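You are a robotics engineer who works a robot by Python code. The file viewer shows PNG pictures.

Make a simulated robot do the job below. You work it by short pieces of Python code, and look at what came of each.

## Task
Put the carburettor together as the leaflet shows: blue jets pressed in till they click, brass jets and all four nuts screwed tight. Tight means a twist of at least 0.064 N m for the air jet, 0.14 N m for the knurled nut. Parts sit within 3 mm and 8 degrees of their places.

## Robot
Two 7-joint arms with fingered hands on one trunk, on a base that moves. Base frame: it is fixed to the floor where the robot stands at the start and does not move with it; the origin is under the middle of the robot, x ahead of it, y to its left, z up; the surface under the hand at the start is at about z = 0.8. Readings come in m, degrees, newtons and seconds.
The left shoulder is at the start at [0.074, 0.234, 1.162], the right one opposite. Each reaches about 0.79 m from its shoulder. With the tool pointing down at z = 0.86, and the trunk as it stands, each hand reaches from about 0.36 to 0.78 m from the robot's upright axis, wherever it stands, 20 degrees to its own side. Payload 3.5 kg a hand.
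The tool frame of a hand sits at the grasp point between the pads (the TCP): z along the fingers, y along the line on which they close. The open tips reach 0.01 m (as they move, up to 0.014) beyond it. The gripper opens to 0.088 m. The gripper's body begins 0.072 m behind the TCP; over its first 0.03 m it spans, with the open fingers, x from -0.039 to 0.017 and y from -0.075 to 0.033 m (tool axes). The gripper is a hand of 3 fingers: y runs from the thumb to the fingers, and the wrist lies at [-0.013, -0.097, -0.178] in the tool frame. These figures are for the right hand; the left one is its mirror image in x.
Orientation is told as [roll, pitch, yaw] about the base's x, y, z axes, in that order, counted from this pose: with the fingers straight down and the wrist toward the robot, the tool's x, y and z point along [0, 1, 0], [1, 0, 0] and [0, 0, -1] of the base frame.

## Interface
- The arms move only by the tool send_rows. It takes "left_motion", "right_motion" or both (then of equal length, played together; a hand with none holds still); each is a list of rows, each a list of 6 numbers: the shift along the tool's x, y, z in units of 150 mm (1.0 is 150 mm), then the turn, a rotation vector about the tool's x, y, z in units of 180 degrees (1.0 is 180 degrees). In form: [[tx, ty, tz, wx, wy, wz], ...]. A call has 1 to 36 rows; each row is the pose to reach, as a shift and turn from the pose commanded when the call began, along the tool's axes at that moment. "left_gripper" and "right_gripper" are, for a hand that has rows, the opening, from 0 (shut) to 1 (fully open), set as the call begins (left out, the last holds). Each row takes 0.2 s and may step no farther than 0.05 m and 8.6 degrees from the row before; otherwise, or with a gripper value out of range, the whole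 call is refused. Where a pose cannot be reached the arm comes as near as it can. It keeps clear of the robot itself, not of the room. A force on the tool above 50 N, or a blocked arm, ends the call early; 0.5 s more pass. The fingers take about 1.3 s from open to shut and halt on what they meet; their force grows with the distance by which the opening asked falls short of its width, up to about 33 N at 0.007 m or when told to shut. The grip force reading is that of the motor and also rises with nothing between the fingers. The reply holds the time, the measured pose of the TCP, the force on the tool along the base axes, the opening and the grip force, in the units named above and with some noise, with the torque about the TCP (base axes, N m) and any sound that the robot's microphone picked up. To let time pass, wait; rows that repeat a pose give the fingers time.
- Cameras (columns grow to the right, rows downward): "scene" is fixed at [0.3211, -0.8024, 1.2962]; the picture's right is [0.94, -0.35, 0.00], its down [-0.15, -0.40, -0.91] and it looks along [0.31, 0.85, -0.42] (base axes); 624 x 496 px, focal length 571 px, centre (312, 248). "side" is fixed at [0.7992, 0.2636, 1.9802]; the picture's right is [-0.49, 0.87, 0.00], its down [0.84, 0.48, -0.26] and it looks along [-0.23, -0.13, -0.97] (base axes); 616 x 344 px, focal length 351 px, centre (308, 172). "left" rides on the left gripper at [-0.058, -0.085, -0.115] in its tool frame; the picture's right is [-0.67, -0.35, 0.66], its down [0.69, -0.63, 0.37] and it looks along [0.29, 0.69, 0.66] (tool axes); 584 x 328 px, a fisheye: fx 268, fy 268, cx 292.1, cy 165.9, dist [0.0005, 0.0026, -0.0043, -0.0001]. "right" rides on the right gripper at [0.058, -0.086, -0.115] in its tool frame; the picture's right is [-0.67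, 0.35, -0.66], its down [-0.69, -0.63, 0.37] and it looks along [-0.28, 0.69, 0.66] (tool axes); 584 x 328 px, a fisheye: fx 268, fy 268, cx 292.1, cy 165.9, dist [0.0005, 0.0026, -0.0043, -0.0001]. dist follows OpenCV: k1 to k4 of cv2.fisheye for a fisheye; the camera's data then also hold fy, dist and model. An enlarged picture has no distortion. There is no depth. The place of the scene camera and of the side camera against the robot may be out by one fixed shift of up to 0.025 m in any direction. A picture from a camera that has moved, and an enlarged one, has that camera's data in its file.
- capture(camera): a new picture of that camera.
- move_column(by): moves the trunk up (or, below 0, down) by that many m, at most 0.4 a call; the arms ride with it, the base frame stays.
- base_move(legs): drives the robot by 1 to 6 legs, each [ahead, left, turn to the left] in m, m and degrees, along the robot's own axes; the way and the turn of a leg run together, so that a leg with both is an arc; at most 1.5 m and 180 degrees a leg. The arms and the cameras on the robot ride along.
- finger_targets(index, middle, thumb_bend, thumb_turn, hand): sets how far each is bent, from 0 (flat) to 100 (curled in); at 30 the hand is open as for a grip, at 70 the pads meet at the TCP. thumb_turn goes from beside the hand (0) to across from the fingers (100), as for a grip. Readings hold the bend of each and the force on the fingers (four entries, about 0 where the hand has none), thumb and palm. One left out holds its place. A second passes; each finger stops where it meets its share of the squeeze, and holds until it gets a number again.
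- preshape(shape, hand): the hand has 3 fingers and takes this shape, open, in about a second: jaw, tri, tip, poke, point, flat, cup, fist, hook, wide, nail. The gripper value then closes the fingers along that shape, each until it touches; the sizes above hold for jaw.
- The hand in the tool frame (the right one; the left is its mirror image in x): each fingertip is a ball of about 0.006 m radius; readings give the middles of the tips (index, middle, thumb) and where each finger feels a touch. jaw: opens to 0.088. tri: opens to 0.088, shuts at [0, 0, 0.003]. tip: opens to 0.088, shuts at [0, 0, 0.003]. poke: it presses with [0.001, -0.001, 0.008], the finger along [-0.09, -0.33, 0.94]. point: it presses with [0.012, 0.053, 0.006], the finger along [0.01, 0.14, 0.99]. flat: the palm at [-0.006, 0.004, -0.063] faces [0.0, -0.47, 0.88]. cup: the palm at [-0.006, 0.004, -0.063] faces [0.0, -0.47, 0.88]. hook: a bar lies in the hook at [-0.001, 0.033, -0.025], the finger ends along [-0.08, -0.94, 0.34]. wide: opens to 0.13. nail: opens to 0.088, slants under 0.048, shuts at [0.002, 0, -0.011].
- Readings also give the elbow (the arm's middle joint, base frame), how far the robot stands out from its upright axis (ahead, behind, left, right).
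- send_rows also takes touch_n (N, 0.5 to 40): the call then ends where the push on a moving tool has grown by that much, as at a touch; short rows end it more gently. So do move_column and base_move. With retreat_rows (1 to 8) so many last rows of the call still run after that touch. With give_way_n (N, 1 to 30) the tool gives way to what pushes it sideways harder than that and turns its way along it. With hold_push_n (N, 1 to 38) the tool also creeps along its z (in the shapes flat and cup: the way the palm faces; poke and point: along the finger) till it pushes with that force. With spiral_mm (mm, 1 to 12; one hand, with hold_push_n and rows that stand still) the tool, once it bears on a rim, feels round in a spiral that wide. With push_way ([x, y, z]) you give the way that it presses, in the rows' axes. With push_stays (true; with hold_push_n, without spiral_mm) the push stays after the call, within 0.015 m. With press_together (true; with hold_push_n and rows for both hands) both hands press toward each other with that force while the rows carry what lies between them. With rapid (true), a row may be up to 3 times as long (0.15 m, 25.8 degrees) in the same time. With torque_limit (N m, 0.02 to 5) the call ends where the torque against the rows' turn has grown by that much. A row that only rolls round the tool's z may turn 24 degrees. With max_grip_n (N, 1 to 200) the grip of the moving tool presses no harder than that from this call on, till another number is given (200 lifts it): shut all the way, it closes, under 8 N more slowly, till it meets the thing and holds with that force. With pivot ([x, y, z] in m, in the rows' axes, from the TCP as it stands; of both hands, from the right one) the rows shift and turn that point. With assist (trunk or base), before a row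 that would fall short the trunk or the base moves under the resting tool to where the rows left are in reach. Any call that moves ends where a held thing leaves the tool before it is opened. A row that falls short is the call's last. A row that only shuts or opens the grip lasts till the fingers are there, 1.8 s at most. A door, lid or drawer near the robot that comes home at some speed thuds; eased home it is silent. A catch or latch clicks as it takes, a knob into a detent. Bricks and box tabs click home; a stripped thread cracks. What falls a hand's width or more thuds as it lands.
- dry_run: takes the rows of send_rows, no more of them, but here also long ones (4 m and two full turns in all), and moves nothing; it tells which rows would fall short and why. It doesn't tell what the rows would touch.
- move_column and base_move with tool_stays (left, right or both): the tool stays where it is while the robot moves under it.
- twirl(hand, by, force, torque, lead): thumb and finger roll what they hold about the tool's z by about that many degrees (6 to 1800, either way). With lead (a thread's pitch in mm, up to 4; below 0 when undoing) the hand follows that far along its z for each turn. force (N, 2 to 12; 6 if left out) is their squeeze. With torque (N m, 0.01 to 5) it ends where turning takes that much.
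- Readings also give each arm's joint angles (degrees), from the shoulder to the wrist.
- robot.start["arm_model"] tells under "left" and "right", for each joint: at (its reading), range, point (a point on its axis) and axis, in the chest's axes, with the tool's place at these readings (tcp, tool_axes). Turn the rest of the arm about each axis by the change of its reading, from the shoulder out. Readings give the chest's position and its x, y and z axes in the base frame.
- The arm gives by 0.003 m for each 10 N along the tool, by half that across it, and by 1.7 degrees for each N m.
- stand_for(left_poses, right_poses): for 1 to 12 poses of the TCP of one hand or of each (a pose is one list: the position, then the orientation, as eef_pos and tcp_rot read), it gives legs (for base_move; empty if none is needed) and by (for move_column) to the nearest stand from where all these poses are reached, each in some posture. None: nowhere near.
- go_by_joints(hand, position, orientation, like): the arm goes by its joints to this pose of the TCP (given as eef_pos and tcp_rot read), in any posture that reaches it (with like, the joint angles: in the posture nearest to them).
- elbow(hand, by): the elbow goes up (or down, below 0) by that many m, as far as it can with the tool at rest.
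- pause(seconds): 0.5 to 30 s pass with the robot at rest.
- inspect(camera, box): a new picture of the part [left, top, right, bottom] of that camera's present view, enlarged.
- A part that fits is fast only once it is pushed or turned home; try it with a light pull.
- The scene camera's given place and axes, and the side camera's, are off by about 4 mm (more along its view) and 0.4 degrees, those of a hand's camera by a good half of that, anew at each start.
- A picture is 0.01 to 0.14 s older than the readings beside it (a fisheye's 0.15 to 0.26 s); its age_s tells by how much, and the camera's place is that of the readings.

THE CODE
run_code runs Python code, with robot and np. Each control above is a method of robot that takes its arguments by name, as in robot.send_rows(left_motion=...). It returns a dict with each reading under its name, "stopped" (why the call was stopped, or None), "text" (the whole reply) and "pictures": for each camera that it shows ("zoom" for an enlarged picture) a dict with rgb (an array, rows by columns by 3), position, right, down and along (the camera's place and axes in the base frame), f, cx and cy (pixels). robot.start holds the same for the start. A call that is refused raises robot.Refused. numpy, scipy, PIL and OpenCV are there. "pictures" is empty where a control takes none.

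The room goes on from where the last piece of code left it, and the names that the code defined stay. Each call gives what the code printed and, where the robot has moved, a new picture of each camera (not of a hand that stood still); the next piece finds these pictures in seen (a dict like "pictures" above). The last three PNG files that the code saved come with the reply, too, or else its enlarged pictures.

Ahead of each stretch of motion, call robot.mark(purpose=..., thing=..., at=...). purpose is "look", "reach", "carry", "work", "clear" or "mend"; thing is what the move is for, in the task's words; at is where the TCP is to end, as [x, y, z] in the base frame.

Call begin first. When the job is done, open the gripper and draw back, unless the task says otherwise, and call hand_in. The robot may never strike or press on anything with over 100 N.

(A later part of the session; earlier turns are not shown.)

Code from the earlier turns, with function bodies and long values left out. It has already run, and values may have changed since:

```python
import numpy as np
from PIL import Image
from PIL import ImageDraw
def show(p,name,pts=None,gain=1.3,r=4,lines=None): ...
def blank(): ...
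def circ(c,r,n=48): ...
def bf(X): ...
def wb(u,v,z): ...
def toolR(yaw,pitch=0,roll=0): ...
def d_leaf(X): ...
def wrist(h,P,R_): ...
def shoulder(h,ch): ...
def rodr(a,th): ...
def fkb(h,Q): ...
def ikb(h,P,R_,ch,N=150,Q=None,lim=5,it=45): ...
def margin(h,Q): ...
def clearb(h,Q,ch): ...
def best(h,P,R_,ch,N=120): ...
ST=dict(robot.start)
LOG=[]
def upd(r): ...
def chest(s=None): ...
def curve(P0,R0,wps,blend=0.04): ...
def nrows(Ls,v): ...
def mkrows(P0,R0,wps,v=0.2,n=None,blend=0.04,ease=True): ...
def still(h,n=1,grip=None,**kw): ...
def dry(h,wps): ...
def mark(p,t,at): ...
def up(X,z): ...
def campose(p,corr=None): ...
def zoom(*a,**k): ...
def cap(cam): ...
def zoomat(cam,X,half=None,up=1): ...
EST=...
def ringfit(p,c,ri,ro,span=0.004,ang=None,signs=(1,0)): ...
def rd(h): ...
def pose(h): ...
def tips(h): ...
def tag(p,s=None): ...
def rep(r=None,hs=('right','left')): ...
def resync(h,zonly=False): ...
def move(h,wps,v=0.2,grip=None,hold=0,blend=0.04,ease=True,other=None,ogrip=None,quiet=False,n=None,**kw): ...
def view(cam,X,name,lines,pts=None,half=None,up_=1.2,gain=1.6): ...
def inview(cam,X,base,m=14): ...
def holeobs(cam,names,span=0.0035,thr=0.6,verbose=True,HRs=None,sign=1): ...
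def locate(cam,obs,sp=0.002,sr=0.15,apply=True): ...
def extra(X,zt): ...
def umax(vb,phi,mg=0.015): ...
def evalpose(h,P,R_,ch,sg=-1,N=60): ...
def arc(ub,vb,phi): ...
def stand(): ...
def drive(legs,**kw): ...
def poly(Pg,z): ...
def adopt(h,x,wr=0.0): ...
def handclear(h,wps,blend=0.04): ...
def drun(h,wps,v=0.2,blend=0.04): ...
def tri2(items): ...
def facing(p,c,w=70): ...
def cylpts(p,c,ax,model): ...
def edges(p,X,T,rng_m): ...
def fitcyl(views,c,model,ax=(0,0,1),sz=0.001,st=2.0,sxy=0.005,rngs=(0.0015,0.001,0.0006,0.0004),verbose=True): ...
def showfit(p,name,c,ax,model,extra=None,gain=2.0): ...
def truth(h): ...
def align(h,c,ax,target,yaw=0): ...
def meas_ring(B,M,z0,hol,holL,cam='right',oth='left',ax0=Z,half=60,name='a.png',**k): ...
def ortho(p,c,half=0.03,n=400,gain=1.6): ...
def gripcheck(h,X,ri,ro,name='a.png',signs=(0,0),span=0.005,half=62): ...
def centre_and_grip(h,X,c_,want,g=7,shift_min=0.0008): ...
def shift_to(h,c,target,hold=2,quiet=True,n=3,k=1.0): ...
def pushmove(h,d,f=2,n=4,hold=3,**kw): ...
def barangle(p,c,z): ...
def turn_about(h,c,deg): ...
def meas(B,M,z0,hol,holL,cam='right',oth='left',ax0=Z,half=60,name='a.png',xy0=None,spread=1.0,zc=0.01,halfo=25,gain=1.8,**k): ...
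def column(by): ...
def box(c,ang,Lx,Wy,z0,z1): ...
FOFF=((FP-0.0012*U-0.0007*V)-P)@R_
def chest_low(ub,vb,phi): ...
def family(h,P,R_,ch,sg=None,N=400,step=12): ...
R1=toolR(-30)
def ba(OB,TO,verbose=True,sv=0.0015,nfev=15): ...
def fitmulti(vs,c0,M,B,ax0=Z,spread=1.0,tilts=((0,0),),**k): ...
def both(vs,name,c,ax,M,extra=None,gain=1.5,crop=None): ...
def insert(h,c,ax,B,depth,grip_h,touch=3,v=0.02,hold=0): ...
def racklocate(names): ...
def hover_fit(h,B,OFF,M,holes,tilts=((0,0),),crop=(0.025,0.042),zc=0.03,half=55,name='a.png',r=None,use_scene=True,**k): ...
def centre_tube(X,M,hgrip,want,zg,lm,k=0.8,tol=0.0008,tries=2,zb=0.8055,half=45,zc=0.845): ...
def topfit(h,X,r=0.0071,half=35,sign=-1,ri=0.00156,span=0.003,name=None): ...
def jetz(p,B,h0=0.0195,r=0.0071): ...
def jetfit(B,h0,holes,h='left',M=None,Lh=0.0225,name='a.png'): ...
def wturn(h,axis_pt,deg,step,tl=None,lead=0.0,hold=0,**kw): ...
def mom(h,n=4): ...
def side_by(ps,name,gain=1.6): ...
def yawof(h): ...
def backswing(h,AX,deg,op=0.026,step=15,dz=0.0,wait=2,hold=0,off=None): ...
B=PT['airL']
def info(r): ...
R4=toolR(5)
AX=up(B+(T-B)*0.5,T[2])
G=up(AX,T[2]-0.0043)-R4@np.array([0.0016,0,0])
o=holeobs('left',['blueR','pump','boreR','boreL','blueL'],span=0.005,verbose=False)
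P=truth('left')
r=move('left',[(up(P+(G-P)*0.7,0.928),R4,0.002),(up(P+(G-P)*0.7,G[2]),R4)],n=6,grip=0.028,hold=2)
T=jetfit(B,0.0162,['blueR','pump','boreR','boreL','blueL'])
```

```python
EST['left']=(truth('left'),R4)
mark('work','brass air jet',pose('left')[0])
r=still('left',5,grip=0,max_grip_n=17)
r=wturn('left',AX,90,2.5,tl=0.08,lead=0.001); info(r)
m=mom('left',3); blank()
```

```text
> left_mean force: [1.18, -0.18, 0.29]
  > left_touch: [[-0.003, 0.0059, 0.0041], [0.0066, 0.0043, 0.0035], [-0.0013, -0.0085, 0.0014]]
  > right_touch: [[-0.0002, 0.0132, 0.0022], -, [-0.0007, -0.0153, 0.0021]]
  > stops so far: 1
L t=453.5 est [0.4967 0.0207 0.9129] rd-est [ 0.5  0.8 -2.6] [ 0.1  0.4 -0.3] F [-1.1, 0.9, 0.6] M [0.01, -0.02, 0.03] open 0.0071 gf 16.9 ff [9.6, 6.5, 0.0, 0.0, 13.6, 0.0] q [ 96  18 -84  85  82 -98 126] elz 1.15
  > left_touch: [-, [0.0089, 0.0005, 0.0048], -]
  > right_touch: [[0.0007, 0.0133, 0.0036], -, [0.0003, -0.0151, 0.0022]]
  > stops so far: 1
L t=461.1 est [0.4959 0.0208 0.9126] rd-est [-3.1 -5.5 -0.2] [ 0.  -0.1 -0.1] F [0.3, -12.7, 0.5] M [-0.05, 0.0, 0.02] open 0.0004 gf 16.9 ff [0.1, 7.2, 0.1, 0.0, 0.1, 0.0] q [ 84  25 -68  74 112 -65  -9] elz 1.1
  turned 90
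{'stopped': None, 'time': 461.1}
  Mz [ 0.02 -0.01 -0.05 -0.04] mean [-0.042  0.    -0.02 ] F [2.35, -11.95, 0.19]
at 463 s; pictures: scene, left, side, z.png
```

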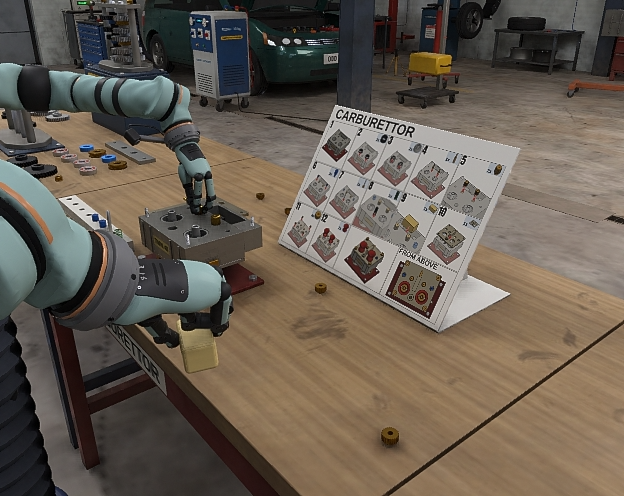

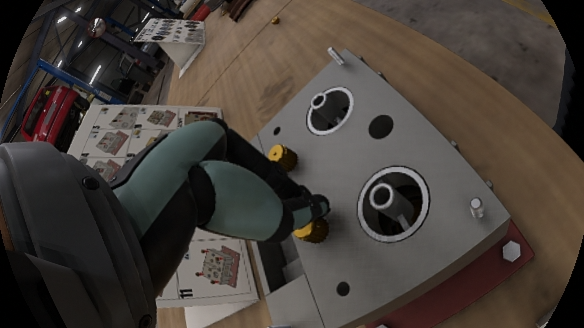

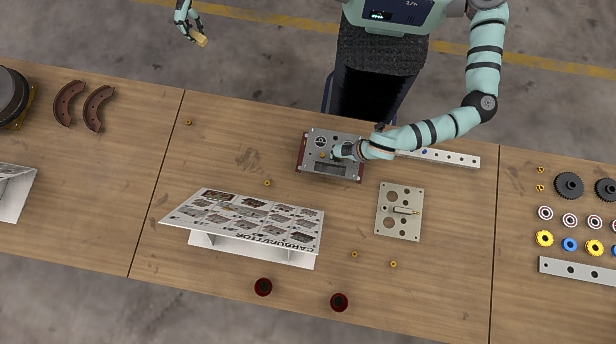

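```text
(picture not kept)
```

```python
resync('left')
o=holeobs('left',['blueR','pump','boreR','boreL','blueL'],span=0.006,verbose=False); print(list(o)); x=locate('left',o,sr=0.1)
P=truth('left'); R_=pose('left')[1]; print((T-P)@R_*1000, ST['left_fingertips'], bf(P))
view('scene',B+[0,0,0.012],'a.png',[circ(T,0.0071)],half=30)
view('left',B+[0,0,0.012],'b.png',[circ(T,0.0071)],half=50)
```

```text
['blueR', 'pump', 'boreR', 'boreL', 'blueL']
  locate left dpos(bench) [0.47 0.3  1.9 ] drot [0.08 0.06 0.07] res mm 0.13
[ 3.8283 -5.6216 -3.1449] [[-0.004, 0.0003, 0.003], [0.0118, 0.0031, 0.0053], [-0.0101, -0.0001, 0.0005]] [0.4931 0.0157 0.9144]
at 463 s; pictures: a.png, b.png
```

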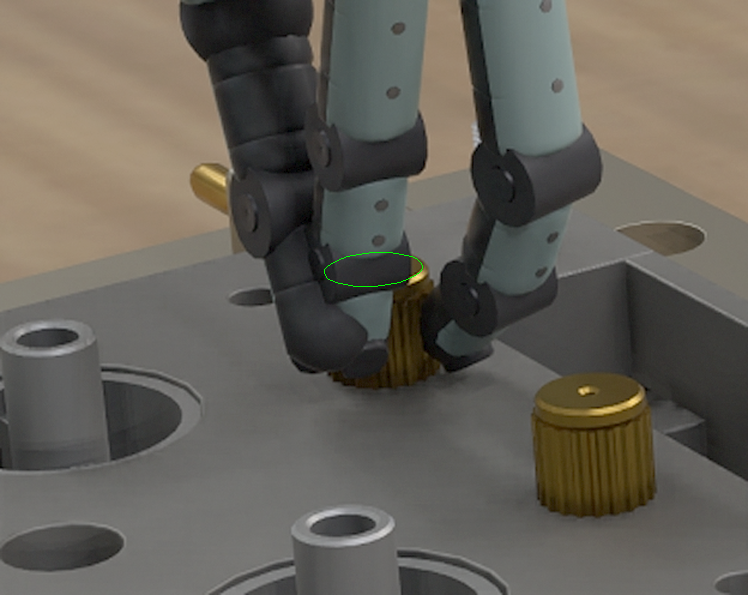

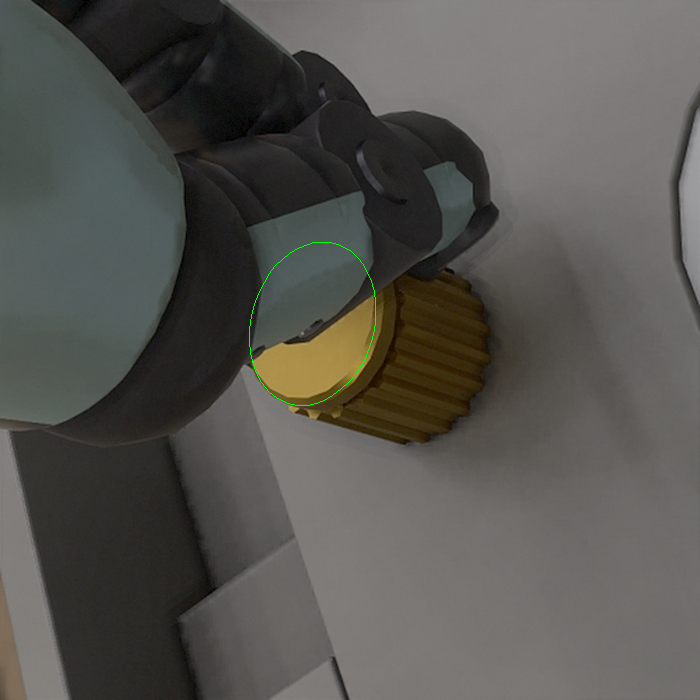

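```python
R5=toolR(0); P,R_=pose('left'); AX=up(B,T[2])
G=up(AX,T[2]-0.0045)-R5@np.array([-0.0003,0,0])
mark('mend','brass air jet',G)
# the commanded pose is still the planned end of the turn
Pc=wb(0.4959,0.0208,0.9126); Rc=toolR(-85); EST['left']=(Pc,Rc)
r=move('left',[(Pc+Rc@np.array([-0.003,0.007,-0.002]),Rc,0.002),(Pc+Rc@np.array([-0.003,0.007,-0.021]),Rc)],v=0.05)
r=move('left',[(up(G,0.934),R5)],v=0.06,grip=0.028,hold=2)
o=holeobs('left',['blueR','pump','boreR','boreL','blueL'],span=0.006,verbose=False); print(list(o)); x=locate('left',o,sr=0.1)
P=truth('left'); print((T-P)@R5*1000, ST['left_fingertips']); blank()
```

```text
STOPPED: stopped in row 5 (left hand): the held thing left the tool; the commanded pose is now the measured one
  > right_touch: [[0.0005, 0.0121, 0.0038], -, [0.0015, -0.0166, 0.0031]]
  > stops so far: 1
  > stopped in row 5 (left hand): the held thing left the tool; the commanded pose is now the measured one
L t=463.9 est [0.4936 0.013  0.9257] rd-est [0. 0. 0.] [0. 0. 0.] F [-0.3, -0.8, -0.2] M [-0.01, 0.02, 0.01] open 0.0004 gf 17.0 ff [0.0, 0.0, 0.0, 0.1, 0.1, 0.0] q [ 86  24 -67  74 113 -67  -8] elz 1.11
Traceback (most recent call last):
  File "code149", line 7, in <module>
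    r=move('left',[(up(G,0.934),R5)],v=0.06,grip=0.028,hold=2)
  File "code33", line 34, in move
    r=upd(robot.send_rows(**a,**kw))
          ~~~~~~~~~~~~~~~^^^^^^^^^^
Refused: the rows must be a list of 1 to 36 entries
at 464 s; pictures: scene, left, side
```

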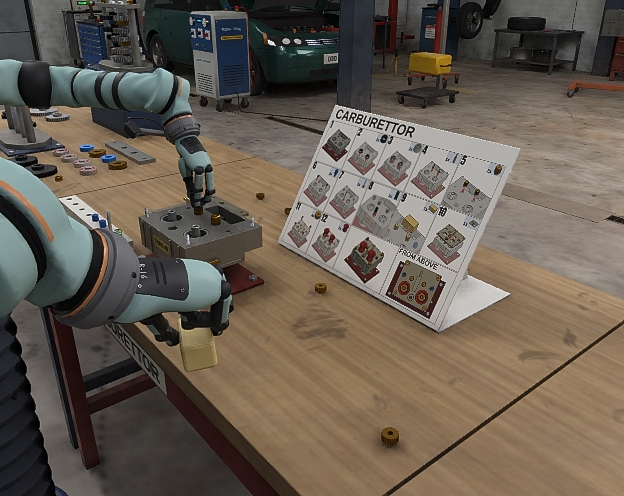

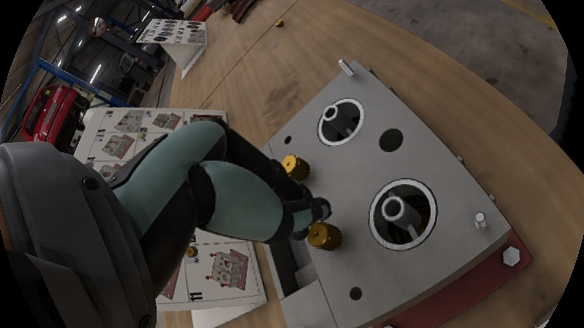

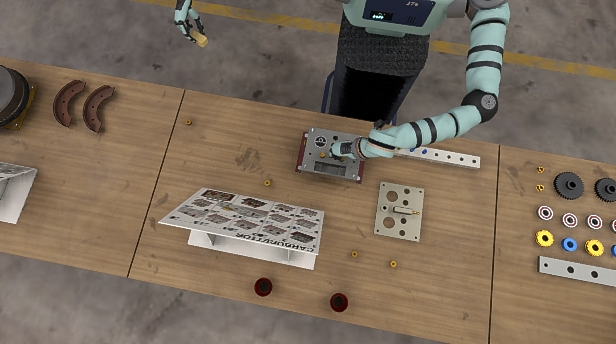

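```python
P,R_=pose('left')
r=move('left',[(up(P,0.934),R_,0.004),(up(G,0.934),R5)],v=0.25,grip=0.028,hold=2)
o=holeobs('left',['blueR','pump','boreR','boreL','blueL'],span=0.006,verbose=False); print(list(o)); x=locate('left',o,sr=0.1)
P=truth('left'); print((T-P)@R5*1000, ST['left_fingertips']); blank()
```

```text
  > left_mean force: [0.01, 0.39, 0.36]
  > right_touch: [[0.0003, 0.0122, 0.0027], -, [-0.0011, -0.016, 0.0024]]
  > stops so far: 1
L t=467.8 est [0.4963 0.0214 0.934 ] rd-est [-0.9 -1.5 -0.2] [-0.2  0.2 -0.1] F [-0.1, -0.2, -0.4] M [0.01, 0.02, 0.0] open 0.0257 gf 0.0 ff [0.0, 0.1, 0.0, 0.1, 0.1, 0.0] q [101  21 -86  88  84 -92 122] elz 1.17
['blueR', 'pump', 'boreR', 'boreL']
  locate left dpos(bench) [-1.67 -2.16  1.62] drot [-0.03 -0.04 -0.  ] res mm 0.12
[ 2.3845  1.8119 18.099 ] [[-0.0049, 0.0185, 0.0029], [0.0095, 0.0205, 0.0025], [-0.0001, -0.0216, 0.0031]]
at 468 s; pictures: scene, left, side, z.png
```

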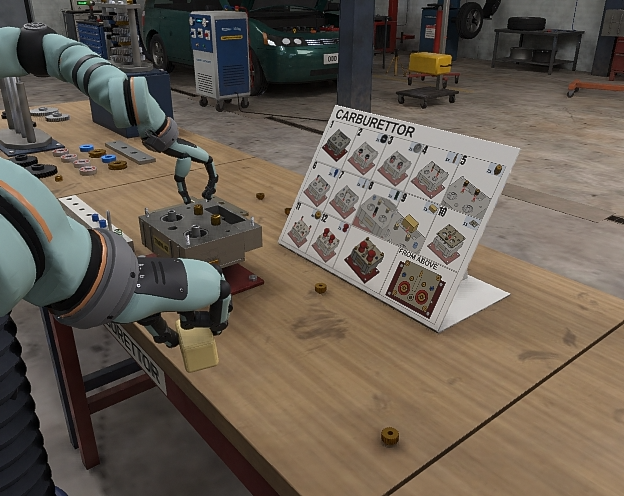

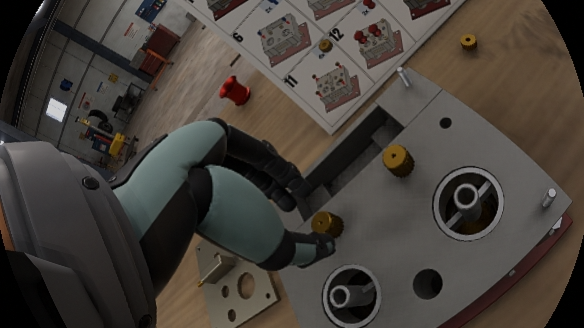

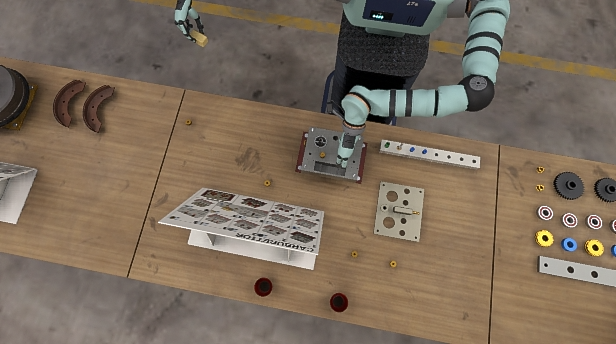

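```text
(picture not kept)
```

```python
Pr,Rr=rd('right')
p=zoomat('right',Pr+Rr@np.array([0,0,0.01]),half=70,up=1.1); show(p,'a.png',gain=1.4)
p=zoomat('scene',Pr+Rr@np.array([0,0,0.005]),half=55,up=1.1); show(p,'b.png',gain=1.4)
print(ST['right_fingertips'],ST['right_touch'],ST['right_opening'],FOFF, ST['right_eef_pos'],ST['chest position'])
import glob; fs=sorted(glob.glob('pics/*right*')); print(fs[-6:])
```

```text
[[0.0002, 0.0157, 0.0043], [-0.0068, -0.0019, -0.0483], [-0.0004, -0.0195, 0.0019]] [[0.0003, 0.0122, 0.0027], None, [-0.0011, -0.016, 0.0024]] 0.0219 [ 0.0027 -0.0008 -0.0019] [0.3695, -0.3928, 1.02] [-0.0403, 0.0878, 1.1475]
['pics/964_right.json', 'pics/964_right.png', 'pics/975_right.json', 'pics/975_right.png', 'pics/982_right.json', 'pics/982_right.png']
at 468 s; pictures: a.png, b.png
```

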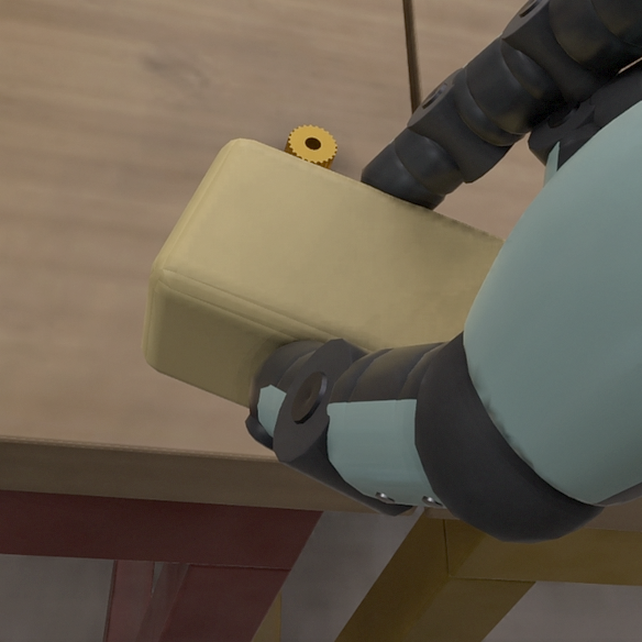

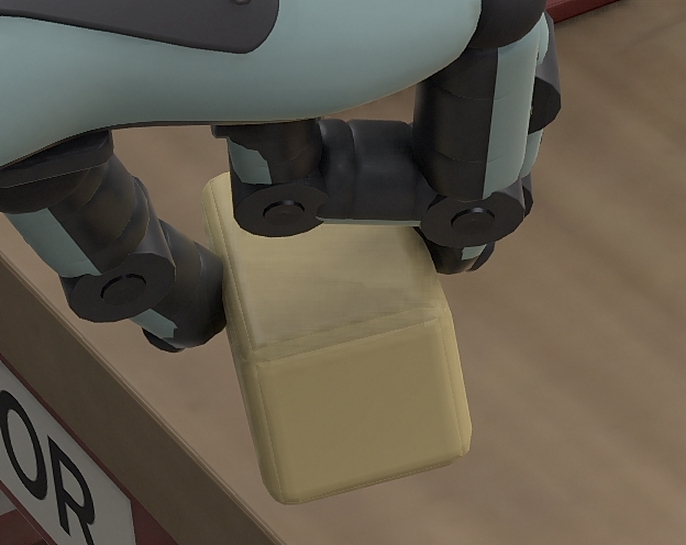

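```python
import json,re
fs=sorted(glob.glob('pics/*_right.png'),key=lambda f:int(re.findall(r'(\d+)_',f)[0]))
pnow=cap('right')
fs=sorted(glob.glob('pics/*_right.png'),key=lambda f:int(re.findall(r'(\d+)_',f)[0]))
print(fs[-30:]); print(open(fs[-1][:-3]+'json').read()[:400])
sel=[fs[-22],fs[-14],fs[-8],fs[-5],fs[-3],fs[-1]]
ims=[Image.open(f).crop((200,150,340,290)).resize((420,420),Image.LANCZOS) for f in sel]
W=Image.new('RGB',(1260,840))
for i,im in enumerate(ims):
    d=ImageDraw.Draw(im); d.text((5,5),sel[i]); 
    for g in range(0,420,60): d.line([g,0,g,420],fill=(0,255,0)); d.line([0,g,420,g],fill=(0,255,0))
    W.paste(im,(420*(i%3),420*(i//3)))
W.save('a.png')
```

```text
['pics/982_right.png', 'pics/1002_right.png', 'pics/1006_right.png', 'pics/1010_right.png', 'pics/1026_right.png', 'pics/1048_right.png', 'pics/1049_right.png', 'pics/1052_right.png', 'pics/1060_right.png', 'pics/1071_right.png', 'pics/1077_right.png', 'pics/1081_right.png', 'pics/1088_right.png', 'pics/1096_right.png', 'pics/1109_right.png', 'pics/1116_right.png', 'pics/1122_right.png', 'pics/1144_right.png', 'pics/1157_right.png', 'pics/1168_right.png', 'pics/1192_right.png', 'pics/1210_right.png', 'pics/1225_right.png', 'pics/1240_right.png', 'pics/1270_right.png', 'pics/1276_right.png', 'pics/1293_right.png', 'pics/1306_right.png', 'pics/1307_right.png', 'pics/1311_right.png']
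{"position": [0.2694, -0.3856, 1.1372], "right": [0.2348, -0.9195, 0.3151], "down": [-0.5879, -0.3925, -0.7074], "along": [0.7741, -0.0191, -0.6327], "f": 268.0, "cx": 292.1, "cy": 165.9, "fy": 268.0, "dist": [0.0005, 0.0026, -0.0043, -0.0001], "model": "fisheye", "age_s": 0.223}
at 468 s; pictures: a.png
```

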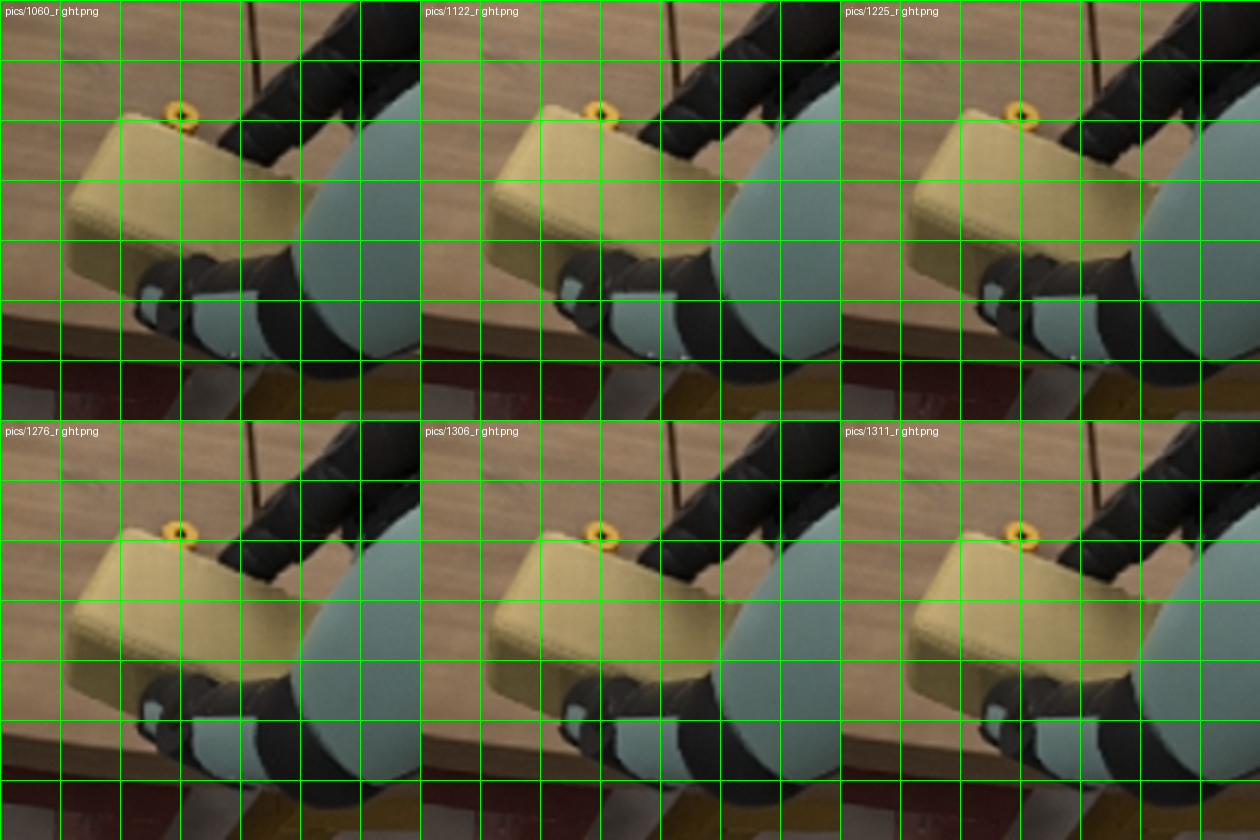

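```python
print(len(fs),fs[:-30][-45:])
ts=[(l['time'],l['right_fingertips'][0],l['right_fingertips'][2],l['right_touch'][0],l['right_touch'][2]) for l in LOG if l.get('right_shape')=='tip' and l.get('right_touch') and l['right_touch'][0] and l['right_touch'][2]]
A=np.array([np.r_[t[0],np.array(t[1:]).ravel()*1000] for t in ts])
for a,b in [(0,130),(130,170),(170,220),(300,340),(340,380),(420,470)]:
    k=(A[:,0]>=a)&(A[:,0]<b)
    if k.any(): print(a,b,k.sum(),A[k].mean(0).round(1))
sel=[fs[-62],fs[-50],fs[-40],fs[-30],fs[-26],fs[-1]]
ims=[Image.open(f).crop((200,150,340,290)).resize((420,420),Image.LANCZOS) for f in sel]
W=Image.new('RGB',(1260,840))
for i,im in enumerate(ims):
    d=ImageDraw.Draw(im); d.text((5,5),sel[i]); 
    for g in range(0,420,60): d.line([g,0,g,420],fill=(0,255,0)); d.line([0,g,420,g],fill=(0,255,0))
    W.paste(im,(420*(i%3),420*(i//3)))
W.save('a.png')
```

```text
235 ['pics/684_right.png', 'pics/686_right.png', 'pics/687_right.png', 'pics/689_right.png', 'pics/691_right.png', 'pics/704_right.png', 'pics/706_right.png', 'pics/707_right.png', 'pics/709_right.png', 'pics/711_right.png', 'pics/724_right.png', 'pics/726_right.png', 'pics/727_right.png', 'pics/729_right.png', 'pics/731_right.png', 'pics/744_right.png', 'pics/749_right.png', 'pics/751_right.png', 'pics/752_right.png', 'pics/754_right.png', 'pics/756_right.png', 'pics/764_right.png', 'pics/765_right.png', 'pics/771_right.png', 'pics/773_right.png', 'pics/779_right.png', 'pics/780_right.png', 'pics/784_right.png', 'pics/788_right.png', 'pics/791_right.png', 'pics/794_right.png', 'pics/797_right.png', 'pics/819_right.png', 'pics/844_right.png', 'pics/851_right.png', 'pics/861_right.png', 'pics/866_right.png', 'pics/884_right.png', 'pics/902_right.png', 'pics/918_right.png', 'pics/922_right.png',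 'pics/926_right.png', 'pics/944_right.png', 'pics/964_right.png', 'pics/975_right.png']
0 130 4 [124.2   0.5  15.9   2.4   0.  -20.    3.1   0.4  12.    2.9  -0.  -15.8   3.3]
130 170 18 [150.4  -0.3  15.8   3.1  -0.2 -20.    1.7   0.1  12.9   3.    0.6 -14.9   3. ]
170 220 10 [186.8  -0.   16.1   4.5   0.1 -19.4   2.5  -0.1  12.9   3.6   0.4 -15.    3.2]
300 340 19 [322.    0.1  15.4   3.   -0.1 -20.1   2.3   0.5  12.4   3.1  -0.  -15.5   3. ]
340 380 15 [356.    0.3  16.1   3.2  -0.4 -19.7   2.3   0.1  12.9   3.3  -0.1 -15.3   2.9]
420 470 12 [454.4   0.2  15.6   4.2   0.1 -19.6   1.8  -0.   12.7   3.   -0.2 -15.4   2.4]
at 468 s; pictures: a.png
```

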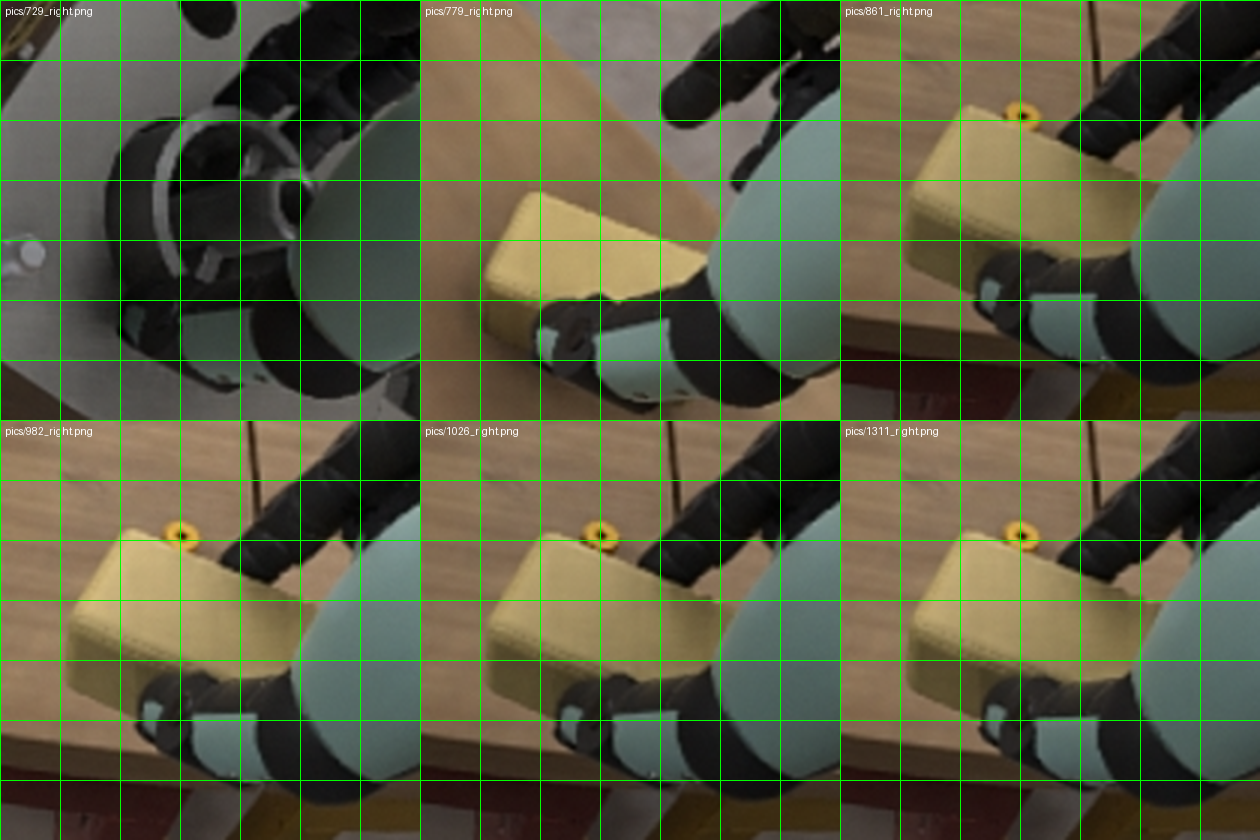

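```python
P=truth('left'); EST['left']=(P,R5)
r=move('left',[(up(P+(G-P)*0.8,0.929),R5,0.002),(up(P+(G-P)*0.8,G[2]),R5)],n=6,hold=2)
T=jetfit(B,0.0161,['blueR','pump','boreR','boreL','blueL']); print(ST['left_fingertips'])
```

```text
> left_mean force: [-0.07, 0.15, 0.03]
  > right_touch: [[-0.0001, 0.0122, 0.0029], -, [0.0001, -0.0153, 0.0036]]
  > stops so far: 1
L t=469.5 est [0.496 0.021 0.913] rd-est [ 1.7  2.9 -1.6] [-0.2  0.2 -0.1] F [-0.1, -0.6, 0.8] M [0.04, -0.04, 0.01] open 0.0257 gf 0.0 ff [0.1, 0.1, 0.0, 0.0, 0.0, 0.0] q [ 99  20 -87  87  80 -91 122] elz 1.16
['blueR', 'pump', 'boreR', 'boreL']
  locate left dpos(bench) [0.73 1.15 0.08] drot [-0.03 -0.03  0.01] res mm 0.13
  score 209 top-hole [ 0.13  0.37 16.23] top in tool [-0.6 -0.3 -4.6]
[[-0.0049, 0.0185, 0.0029], [0.0095, 0.0205, 0.0025], [-0.0001, -0.0216, 0.0031]]
at 470 s; pictures: scene, left, side, a.png
```

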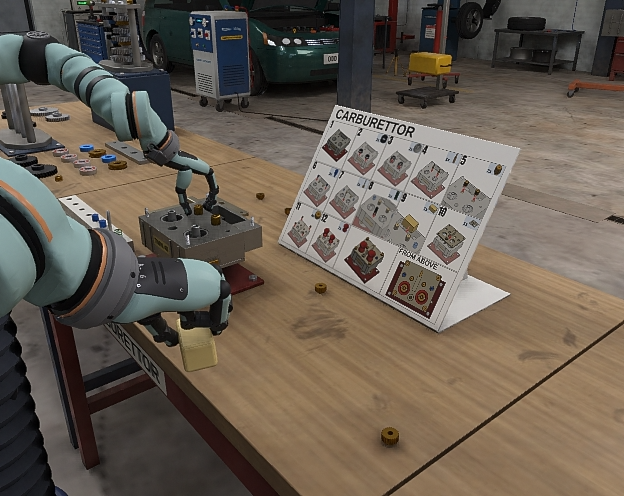

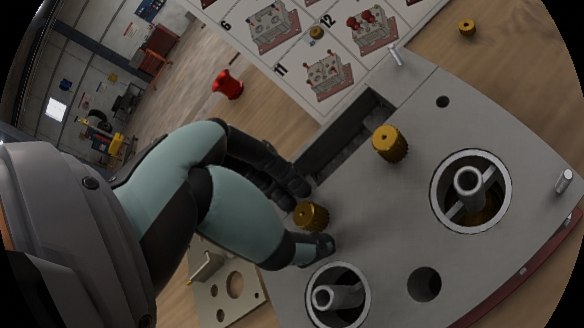

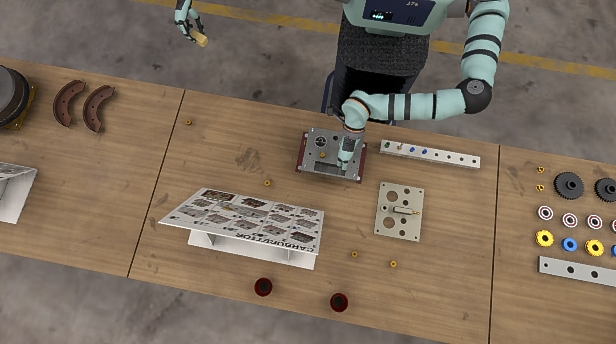

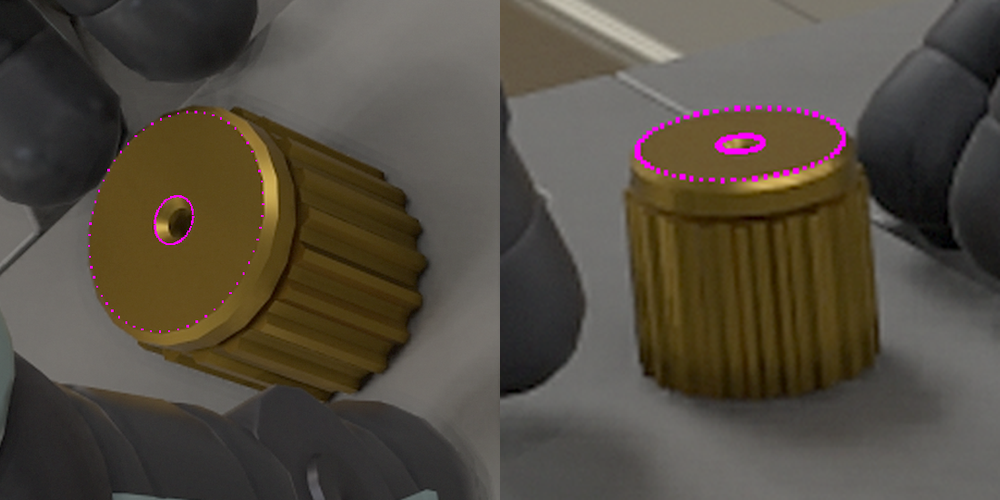

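```python
EST['left']=(truth('left'),R5); AX=up(B+(T-B)*0.5,T[2])
mark('work','brass air jet',pose('left')[0])
r=still('left',5,grip=0,max_grip_n=15); print(ST['left_fingertips'])
h0=zoomat('left',B+[0,0,0.012],half=36,up=1.2)
r=wturn('left',AX,30,2.5,tl=0.08,lead=0.001); info(r); print(ST['left_fingertips'])
m=mom('left',2)
h1=zoomat('left',B+[0,0,0.012],half=36,up=1.2); side_by([h0,h1],'b.png')
```

```text
> left_mean force: [0.28, 0.34, 0.07]
  > left_touch: [[-0.0036, 0.0063, 0.0048], [0.0052, 0.0035, 0.0032], [-0.0002, -0.0088, 0.0027]]
  > right_touch: [[0.0007, 0.0119, 0.0028], -, [-0.0001, -0.0165, 0.0028]]
  > stops so far: 1
L t=471.3 est [0.4967 0.0222 0.9131] rd-est [ 1.3  2.  -1.8] [-0.1  0.1 -0.1] F [1.1, 1.1, 1.0] M [-0.01, -0.01, 0.02] open 0.0088 gf 10.4 ff [7.3, 3.0, 0.1, 0.0, 8.4, 0.1] q [ 99  20 -87  87  80 -91 122] elz 1.16
[[-0.0057, 0.009, 0.0042], [0.0083, 0.0067, 0.0027], [-0.0002, -0.0129, 0.002]]
  > left_touch: [[-0.0051, 0.0066, 0.0039], [0.0046, 0.0025, 0.0031], [-0.0006, -0.0092, 0.0016]]
  > right_touch: [[-0.0004, 0.012, 0.0032], -, [0.0002, -0.016, 0.003]]
  > stops so far: 1
L t=474.1 est [0.4971 0.0219 0.913 ] rd-est [ 1.4 -0.2 -1.4] [-0.1 -0.1 -0.2] F [0.6, 0.1, -0.6] M [-0.01, 0.0, 0.04] open 0.0076 gf 10.2 ff [7.6, 2.1, 0.0, 0.0, 9.0, 0.0] q [ 93  27 -83  91  73 -69  82] elz 1.14
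  turned 30
{'stopped': None, 'time': 474.1}
[[-0.0062, 0.0103, 0.0039], [0.0095, 0.0056, 0.002], [-0.0002, -0.0129, 0.002]]
  Mz [0.04 0.   0.02] mean [-0.01 -0.01  0.02] F [-0.13, 0.75, -0.47]
at 475 s; pictures: scene, left, side, b.png
```

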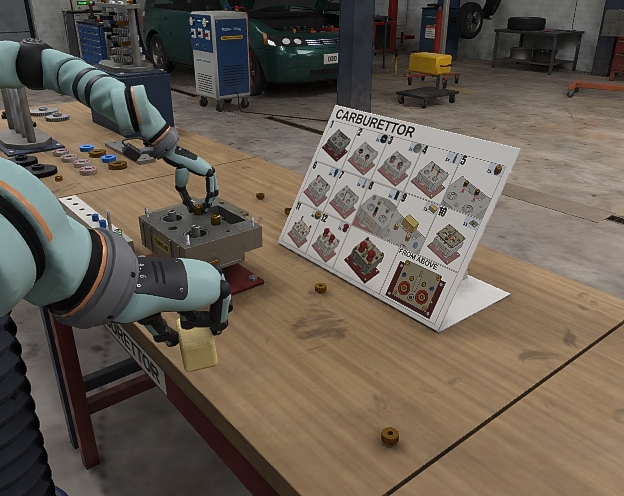

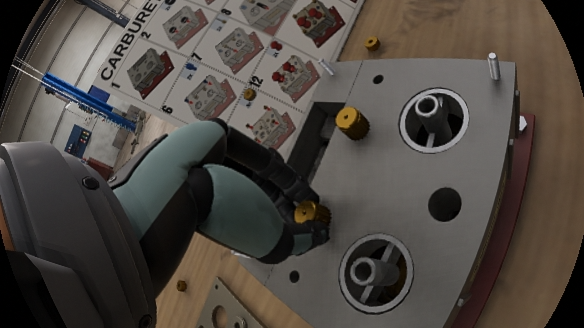

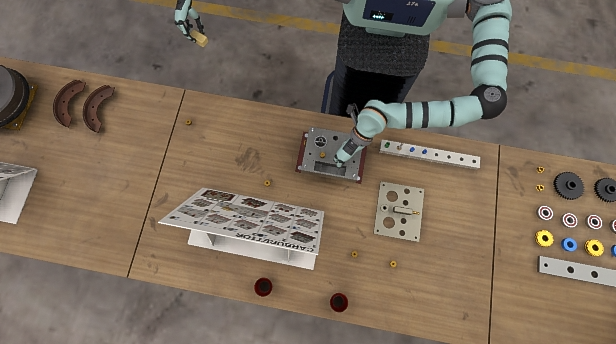

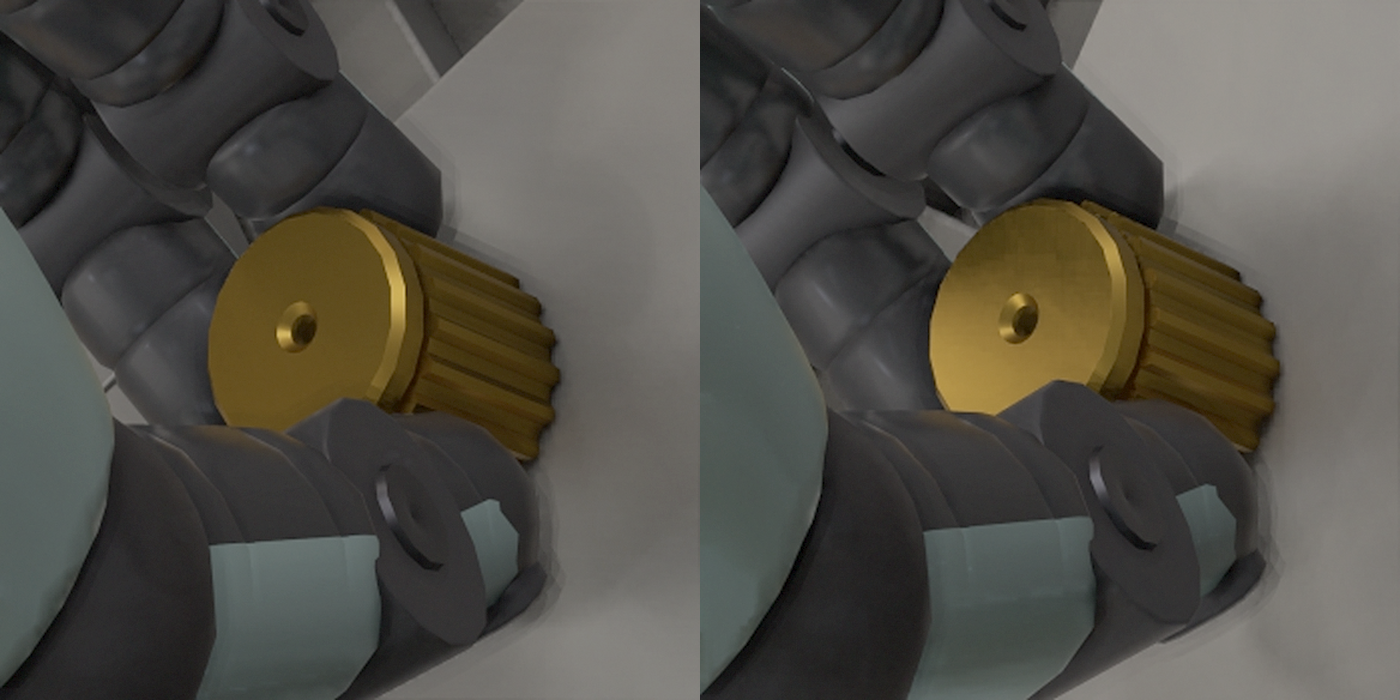

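```python
h0=h1
r=wturn('left',AX,40,2.5,tl=0.065,lead=0.001); info(r); print(ST['left_fingertips'])
m=mom('left',2)
h1=zoomat('left',B+[0,0,0.012],half=36,up=1.2); side_by([h0,h1],'b.png')
```

```text
> left_touch: [[-0.0052, 0.0062, 0.0039], [0.0042, 0.0039, 0.0028], [-0.0011, -0.0082, 0.0023]]
  > right_touch: [[0.0002, 0.0112, 0.0033], -, [-0.0001, -0.0165, 0.0027]]
  > stops so far: 1
L t=478.7 est [0.4973 0.0213 0.9129] rd-est [ 1.2  0.4 -0.4] [ 0.  -0.4 -0.2] F [1.5, 1.1, -0.5] M [-0.04, -0.01, 0.03] open 0.0055 gf 10.4 ff [8.1, 3.0, 0.1, 0.0, 9.1, 0.1] q [ 88  29 -76  81 100 -55  12] elz 1.13
  turned 40
{'stopped': None, 'time': 478.7}
[[-0.0059, 0.0079, 0.0043], [0.0095, 0.0056, 0.002], [-0.0001, -0.0117, 0.0016]]
  Mz [ 0.03  0.   -0.01] mean [-0.023 -0.027  0.007] F [1.25, 0.55, -0.17]
at 480 s; pictures: scene, left, side, b.png
```

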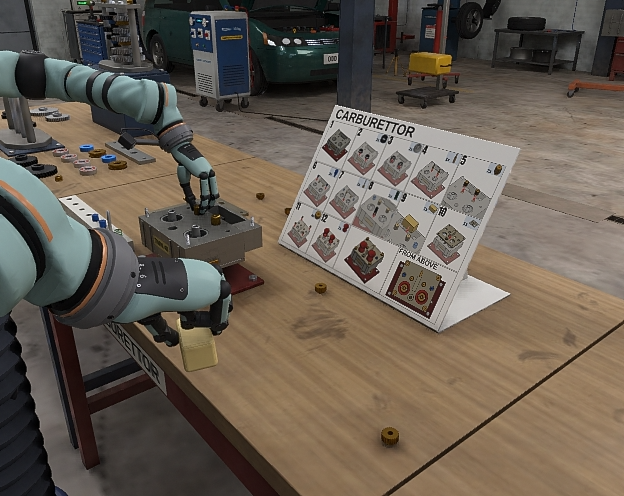

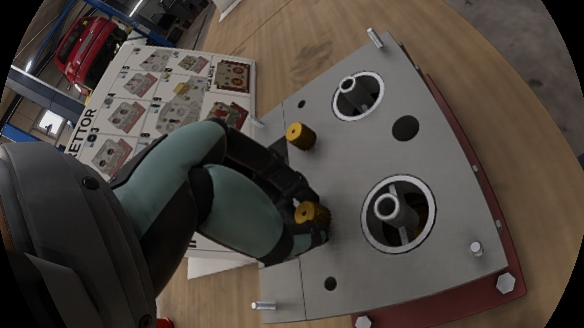

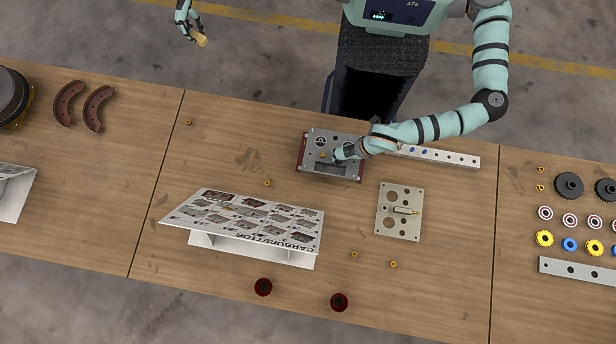

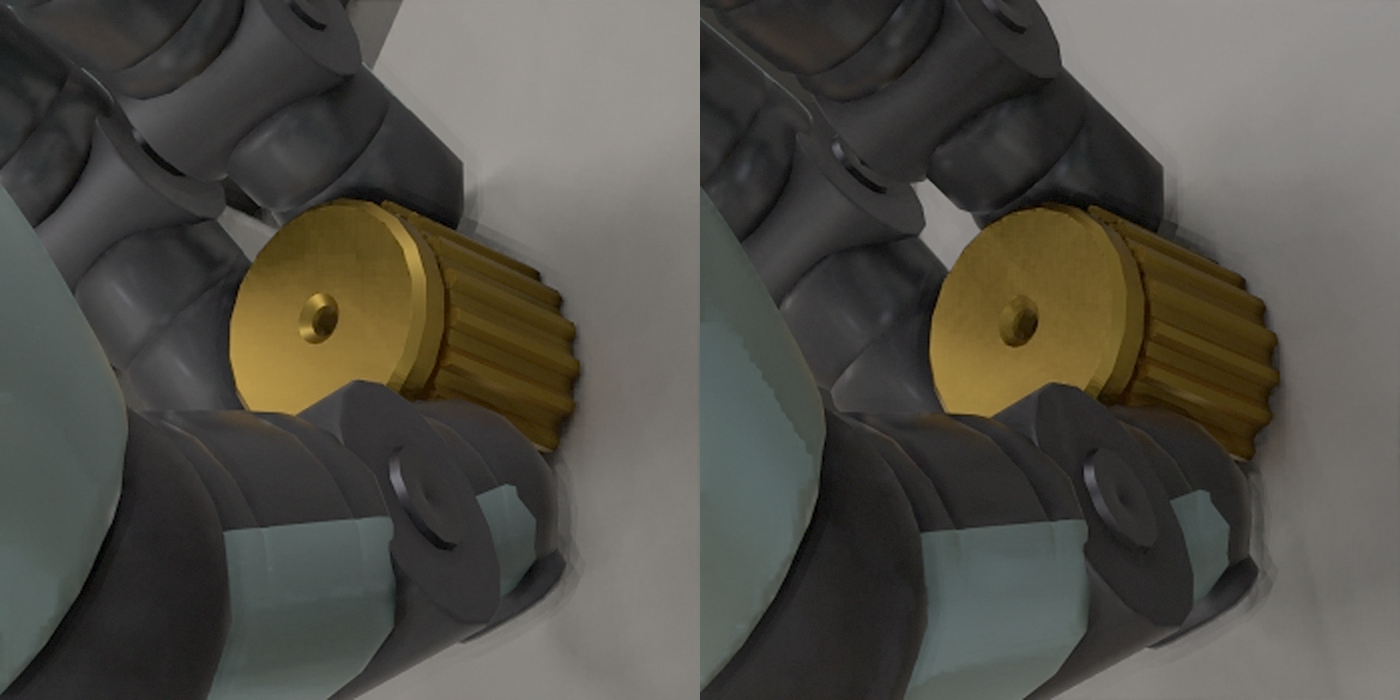

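```python
h0=h1
r=wturn('left',AX,35,2.5,tl=0.07,lead=0.001); info(r); print(ST['left_fingertips'])
m=mom('left',2)
h1=zoomat('left',B+[0,0,0.012],half=36,up=1.2); side_by([h0,h1],'b.png')
```

```text
> left_touch: [[-0.0036, 0.0069, 0.0044], [0.0062, 0.0036, 0.0029], [-0.0012, -0.0083, 0.0021]]
  > right_touch: [[0.0001, 0.0113, 0.0029], -, [0.0001, -0.0148, 0.0028]]
  > stops so far: 1
L t=483.6 est [0.4971 0.0208 0.9128] rd-est [-0.   0.2 -0.8] [ 0.1 -0.2 -0.2] F [-0.8, -2.7, -0.3] M [-0.03, -0.04, 0.01] open 0.0071 gf 10.4 ff [10.3, 3.4, 0.0, 0.0, 8.7, 0.0] q [ 85  19 -64  59 128 -80 -34] elz 1.1
  turned 35
{'stopped': None, 'time': 483.6}
[[-0.004, 0.0103, 0.0035], [0.009, 0.0063, 0.0029], [-0.0008, -0.0116, 0.0022]]
  Mz [0.01 0.01 0.04] mean [-0.033 -0.003  0.02 ] F [-2.54, -1.84, -0.04]
at 485 s; pictures: scene, left, side, b.png
```

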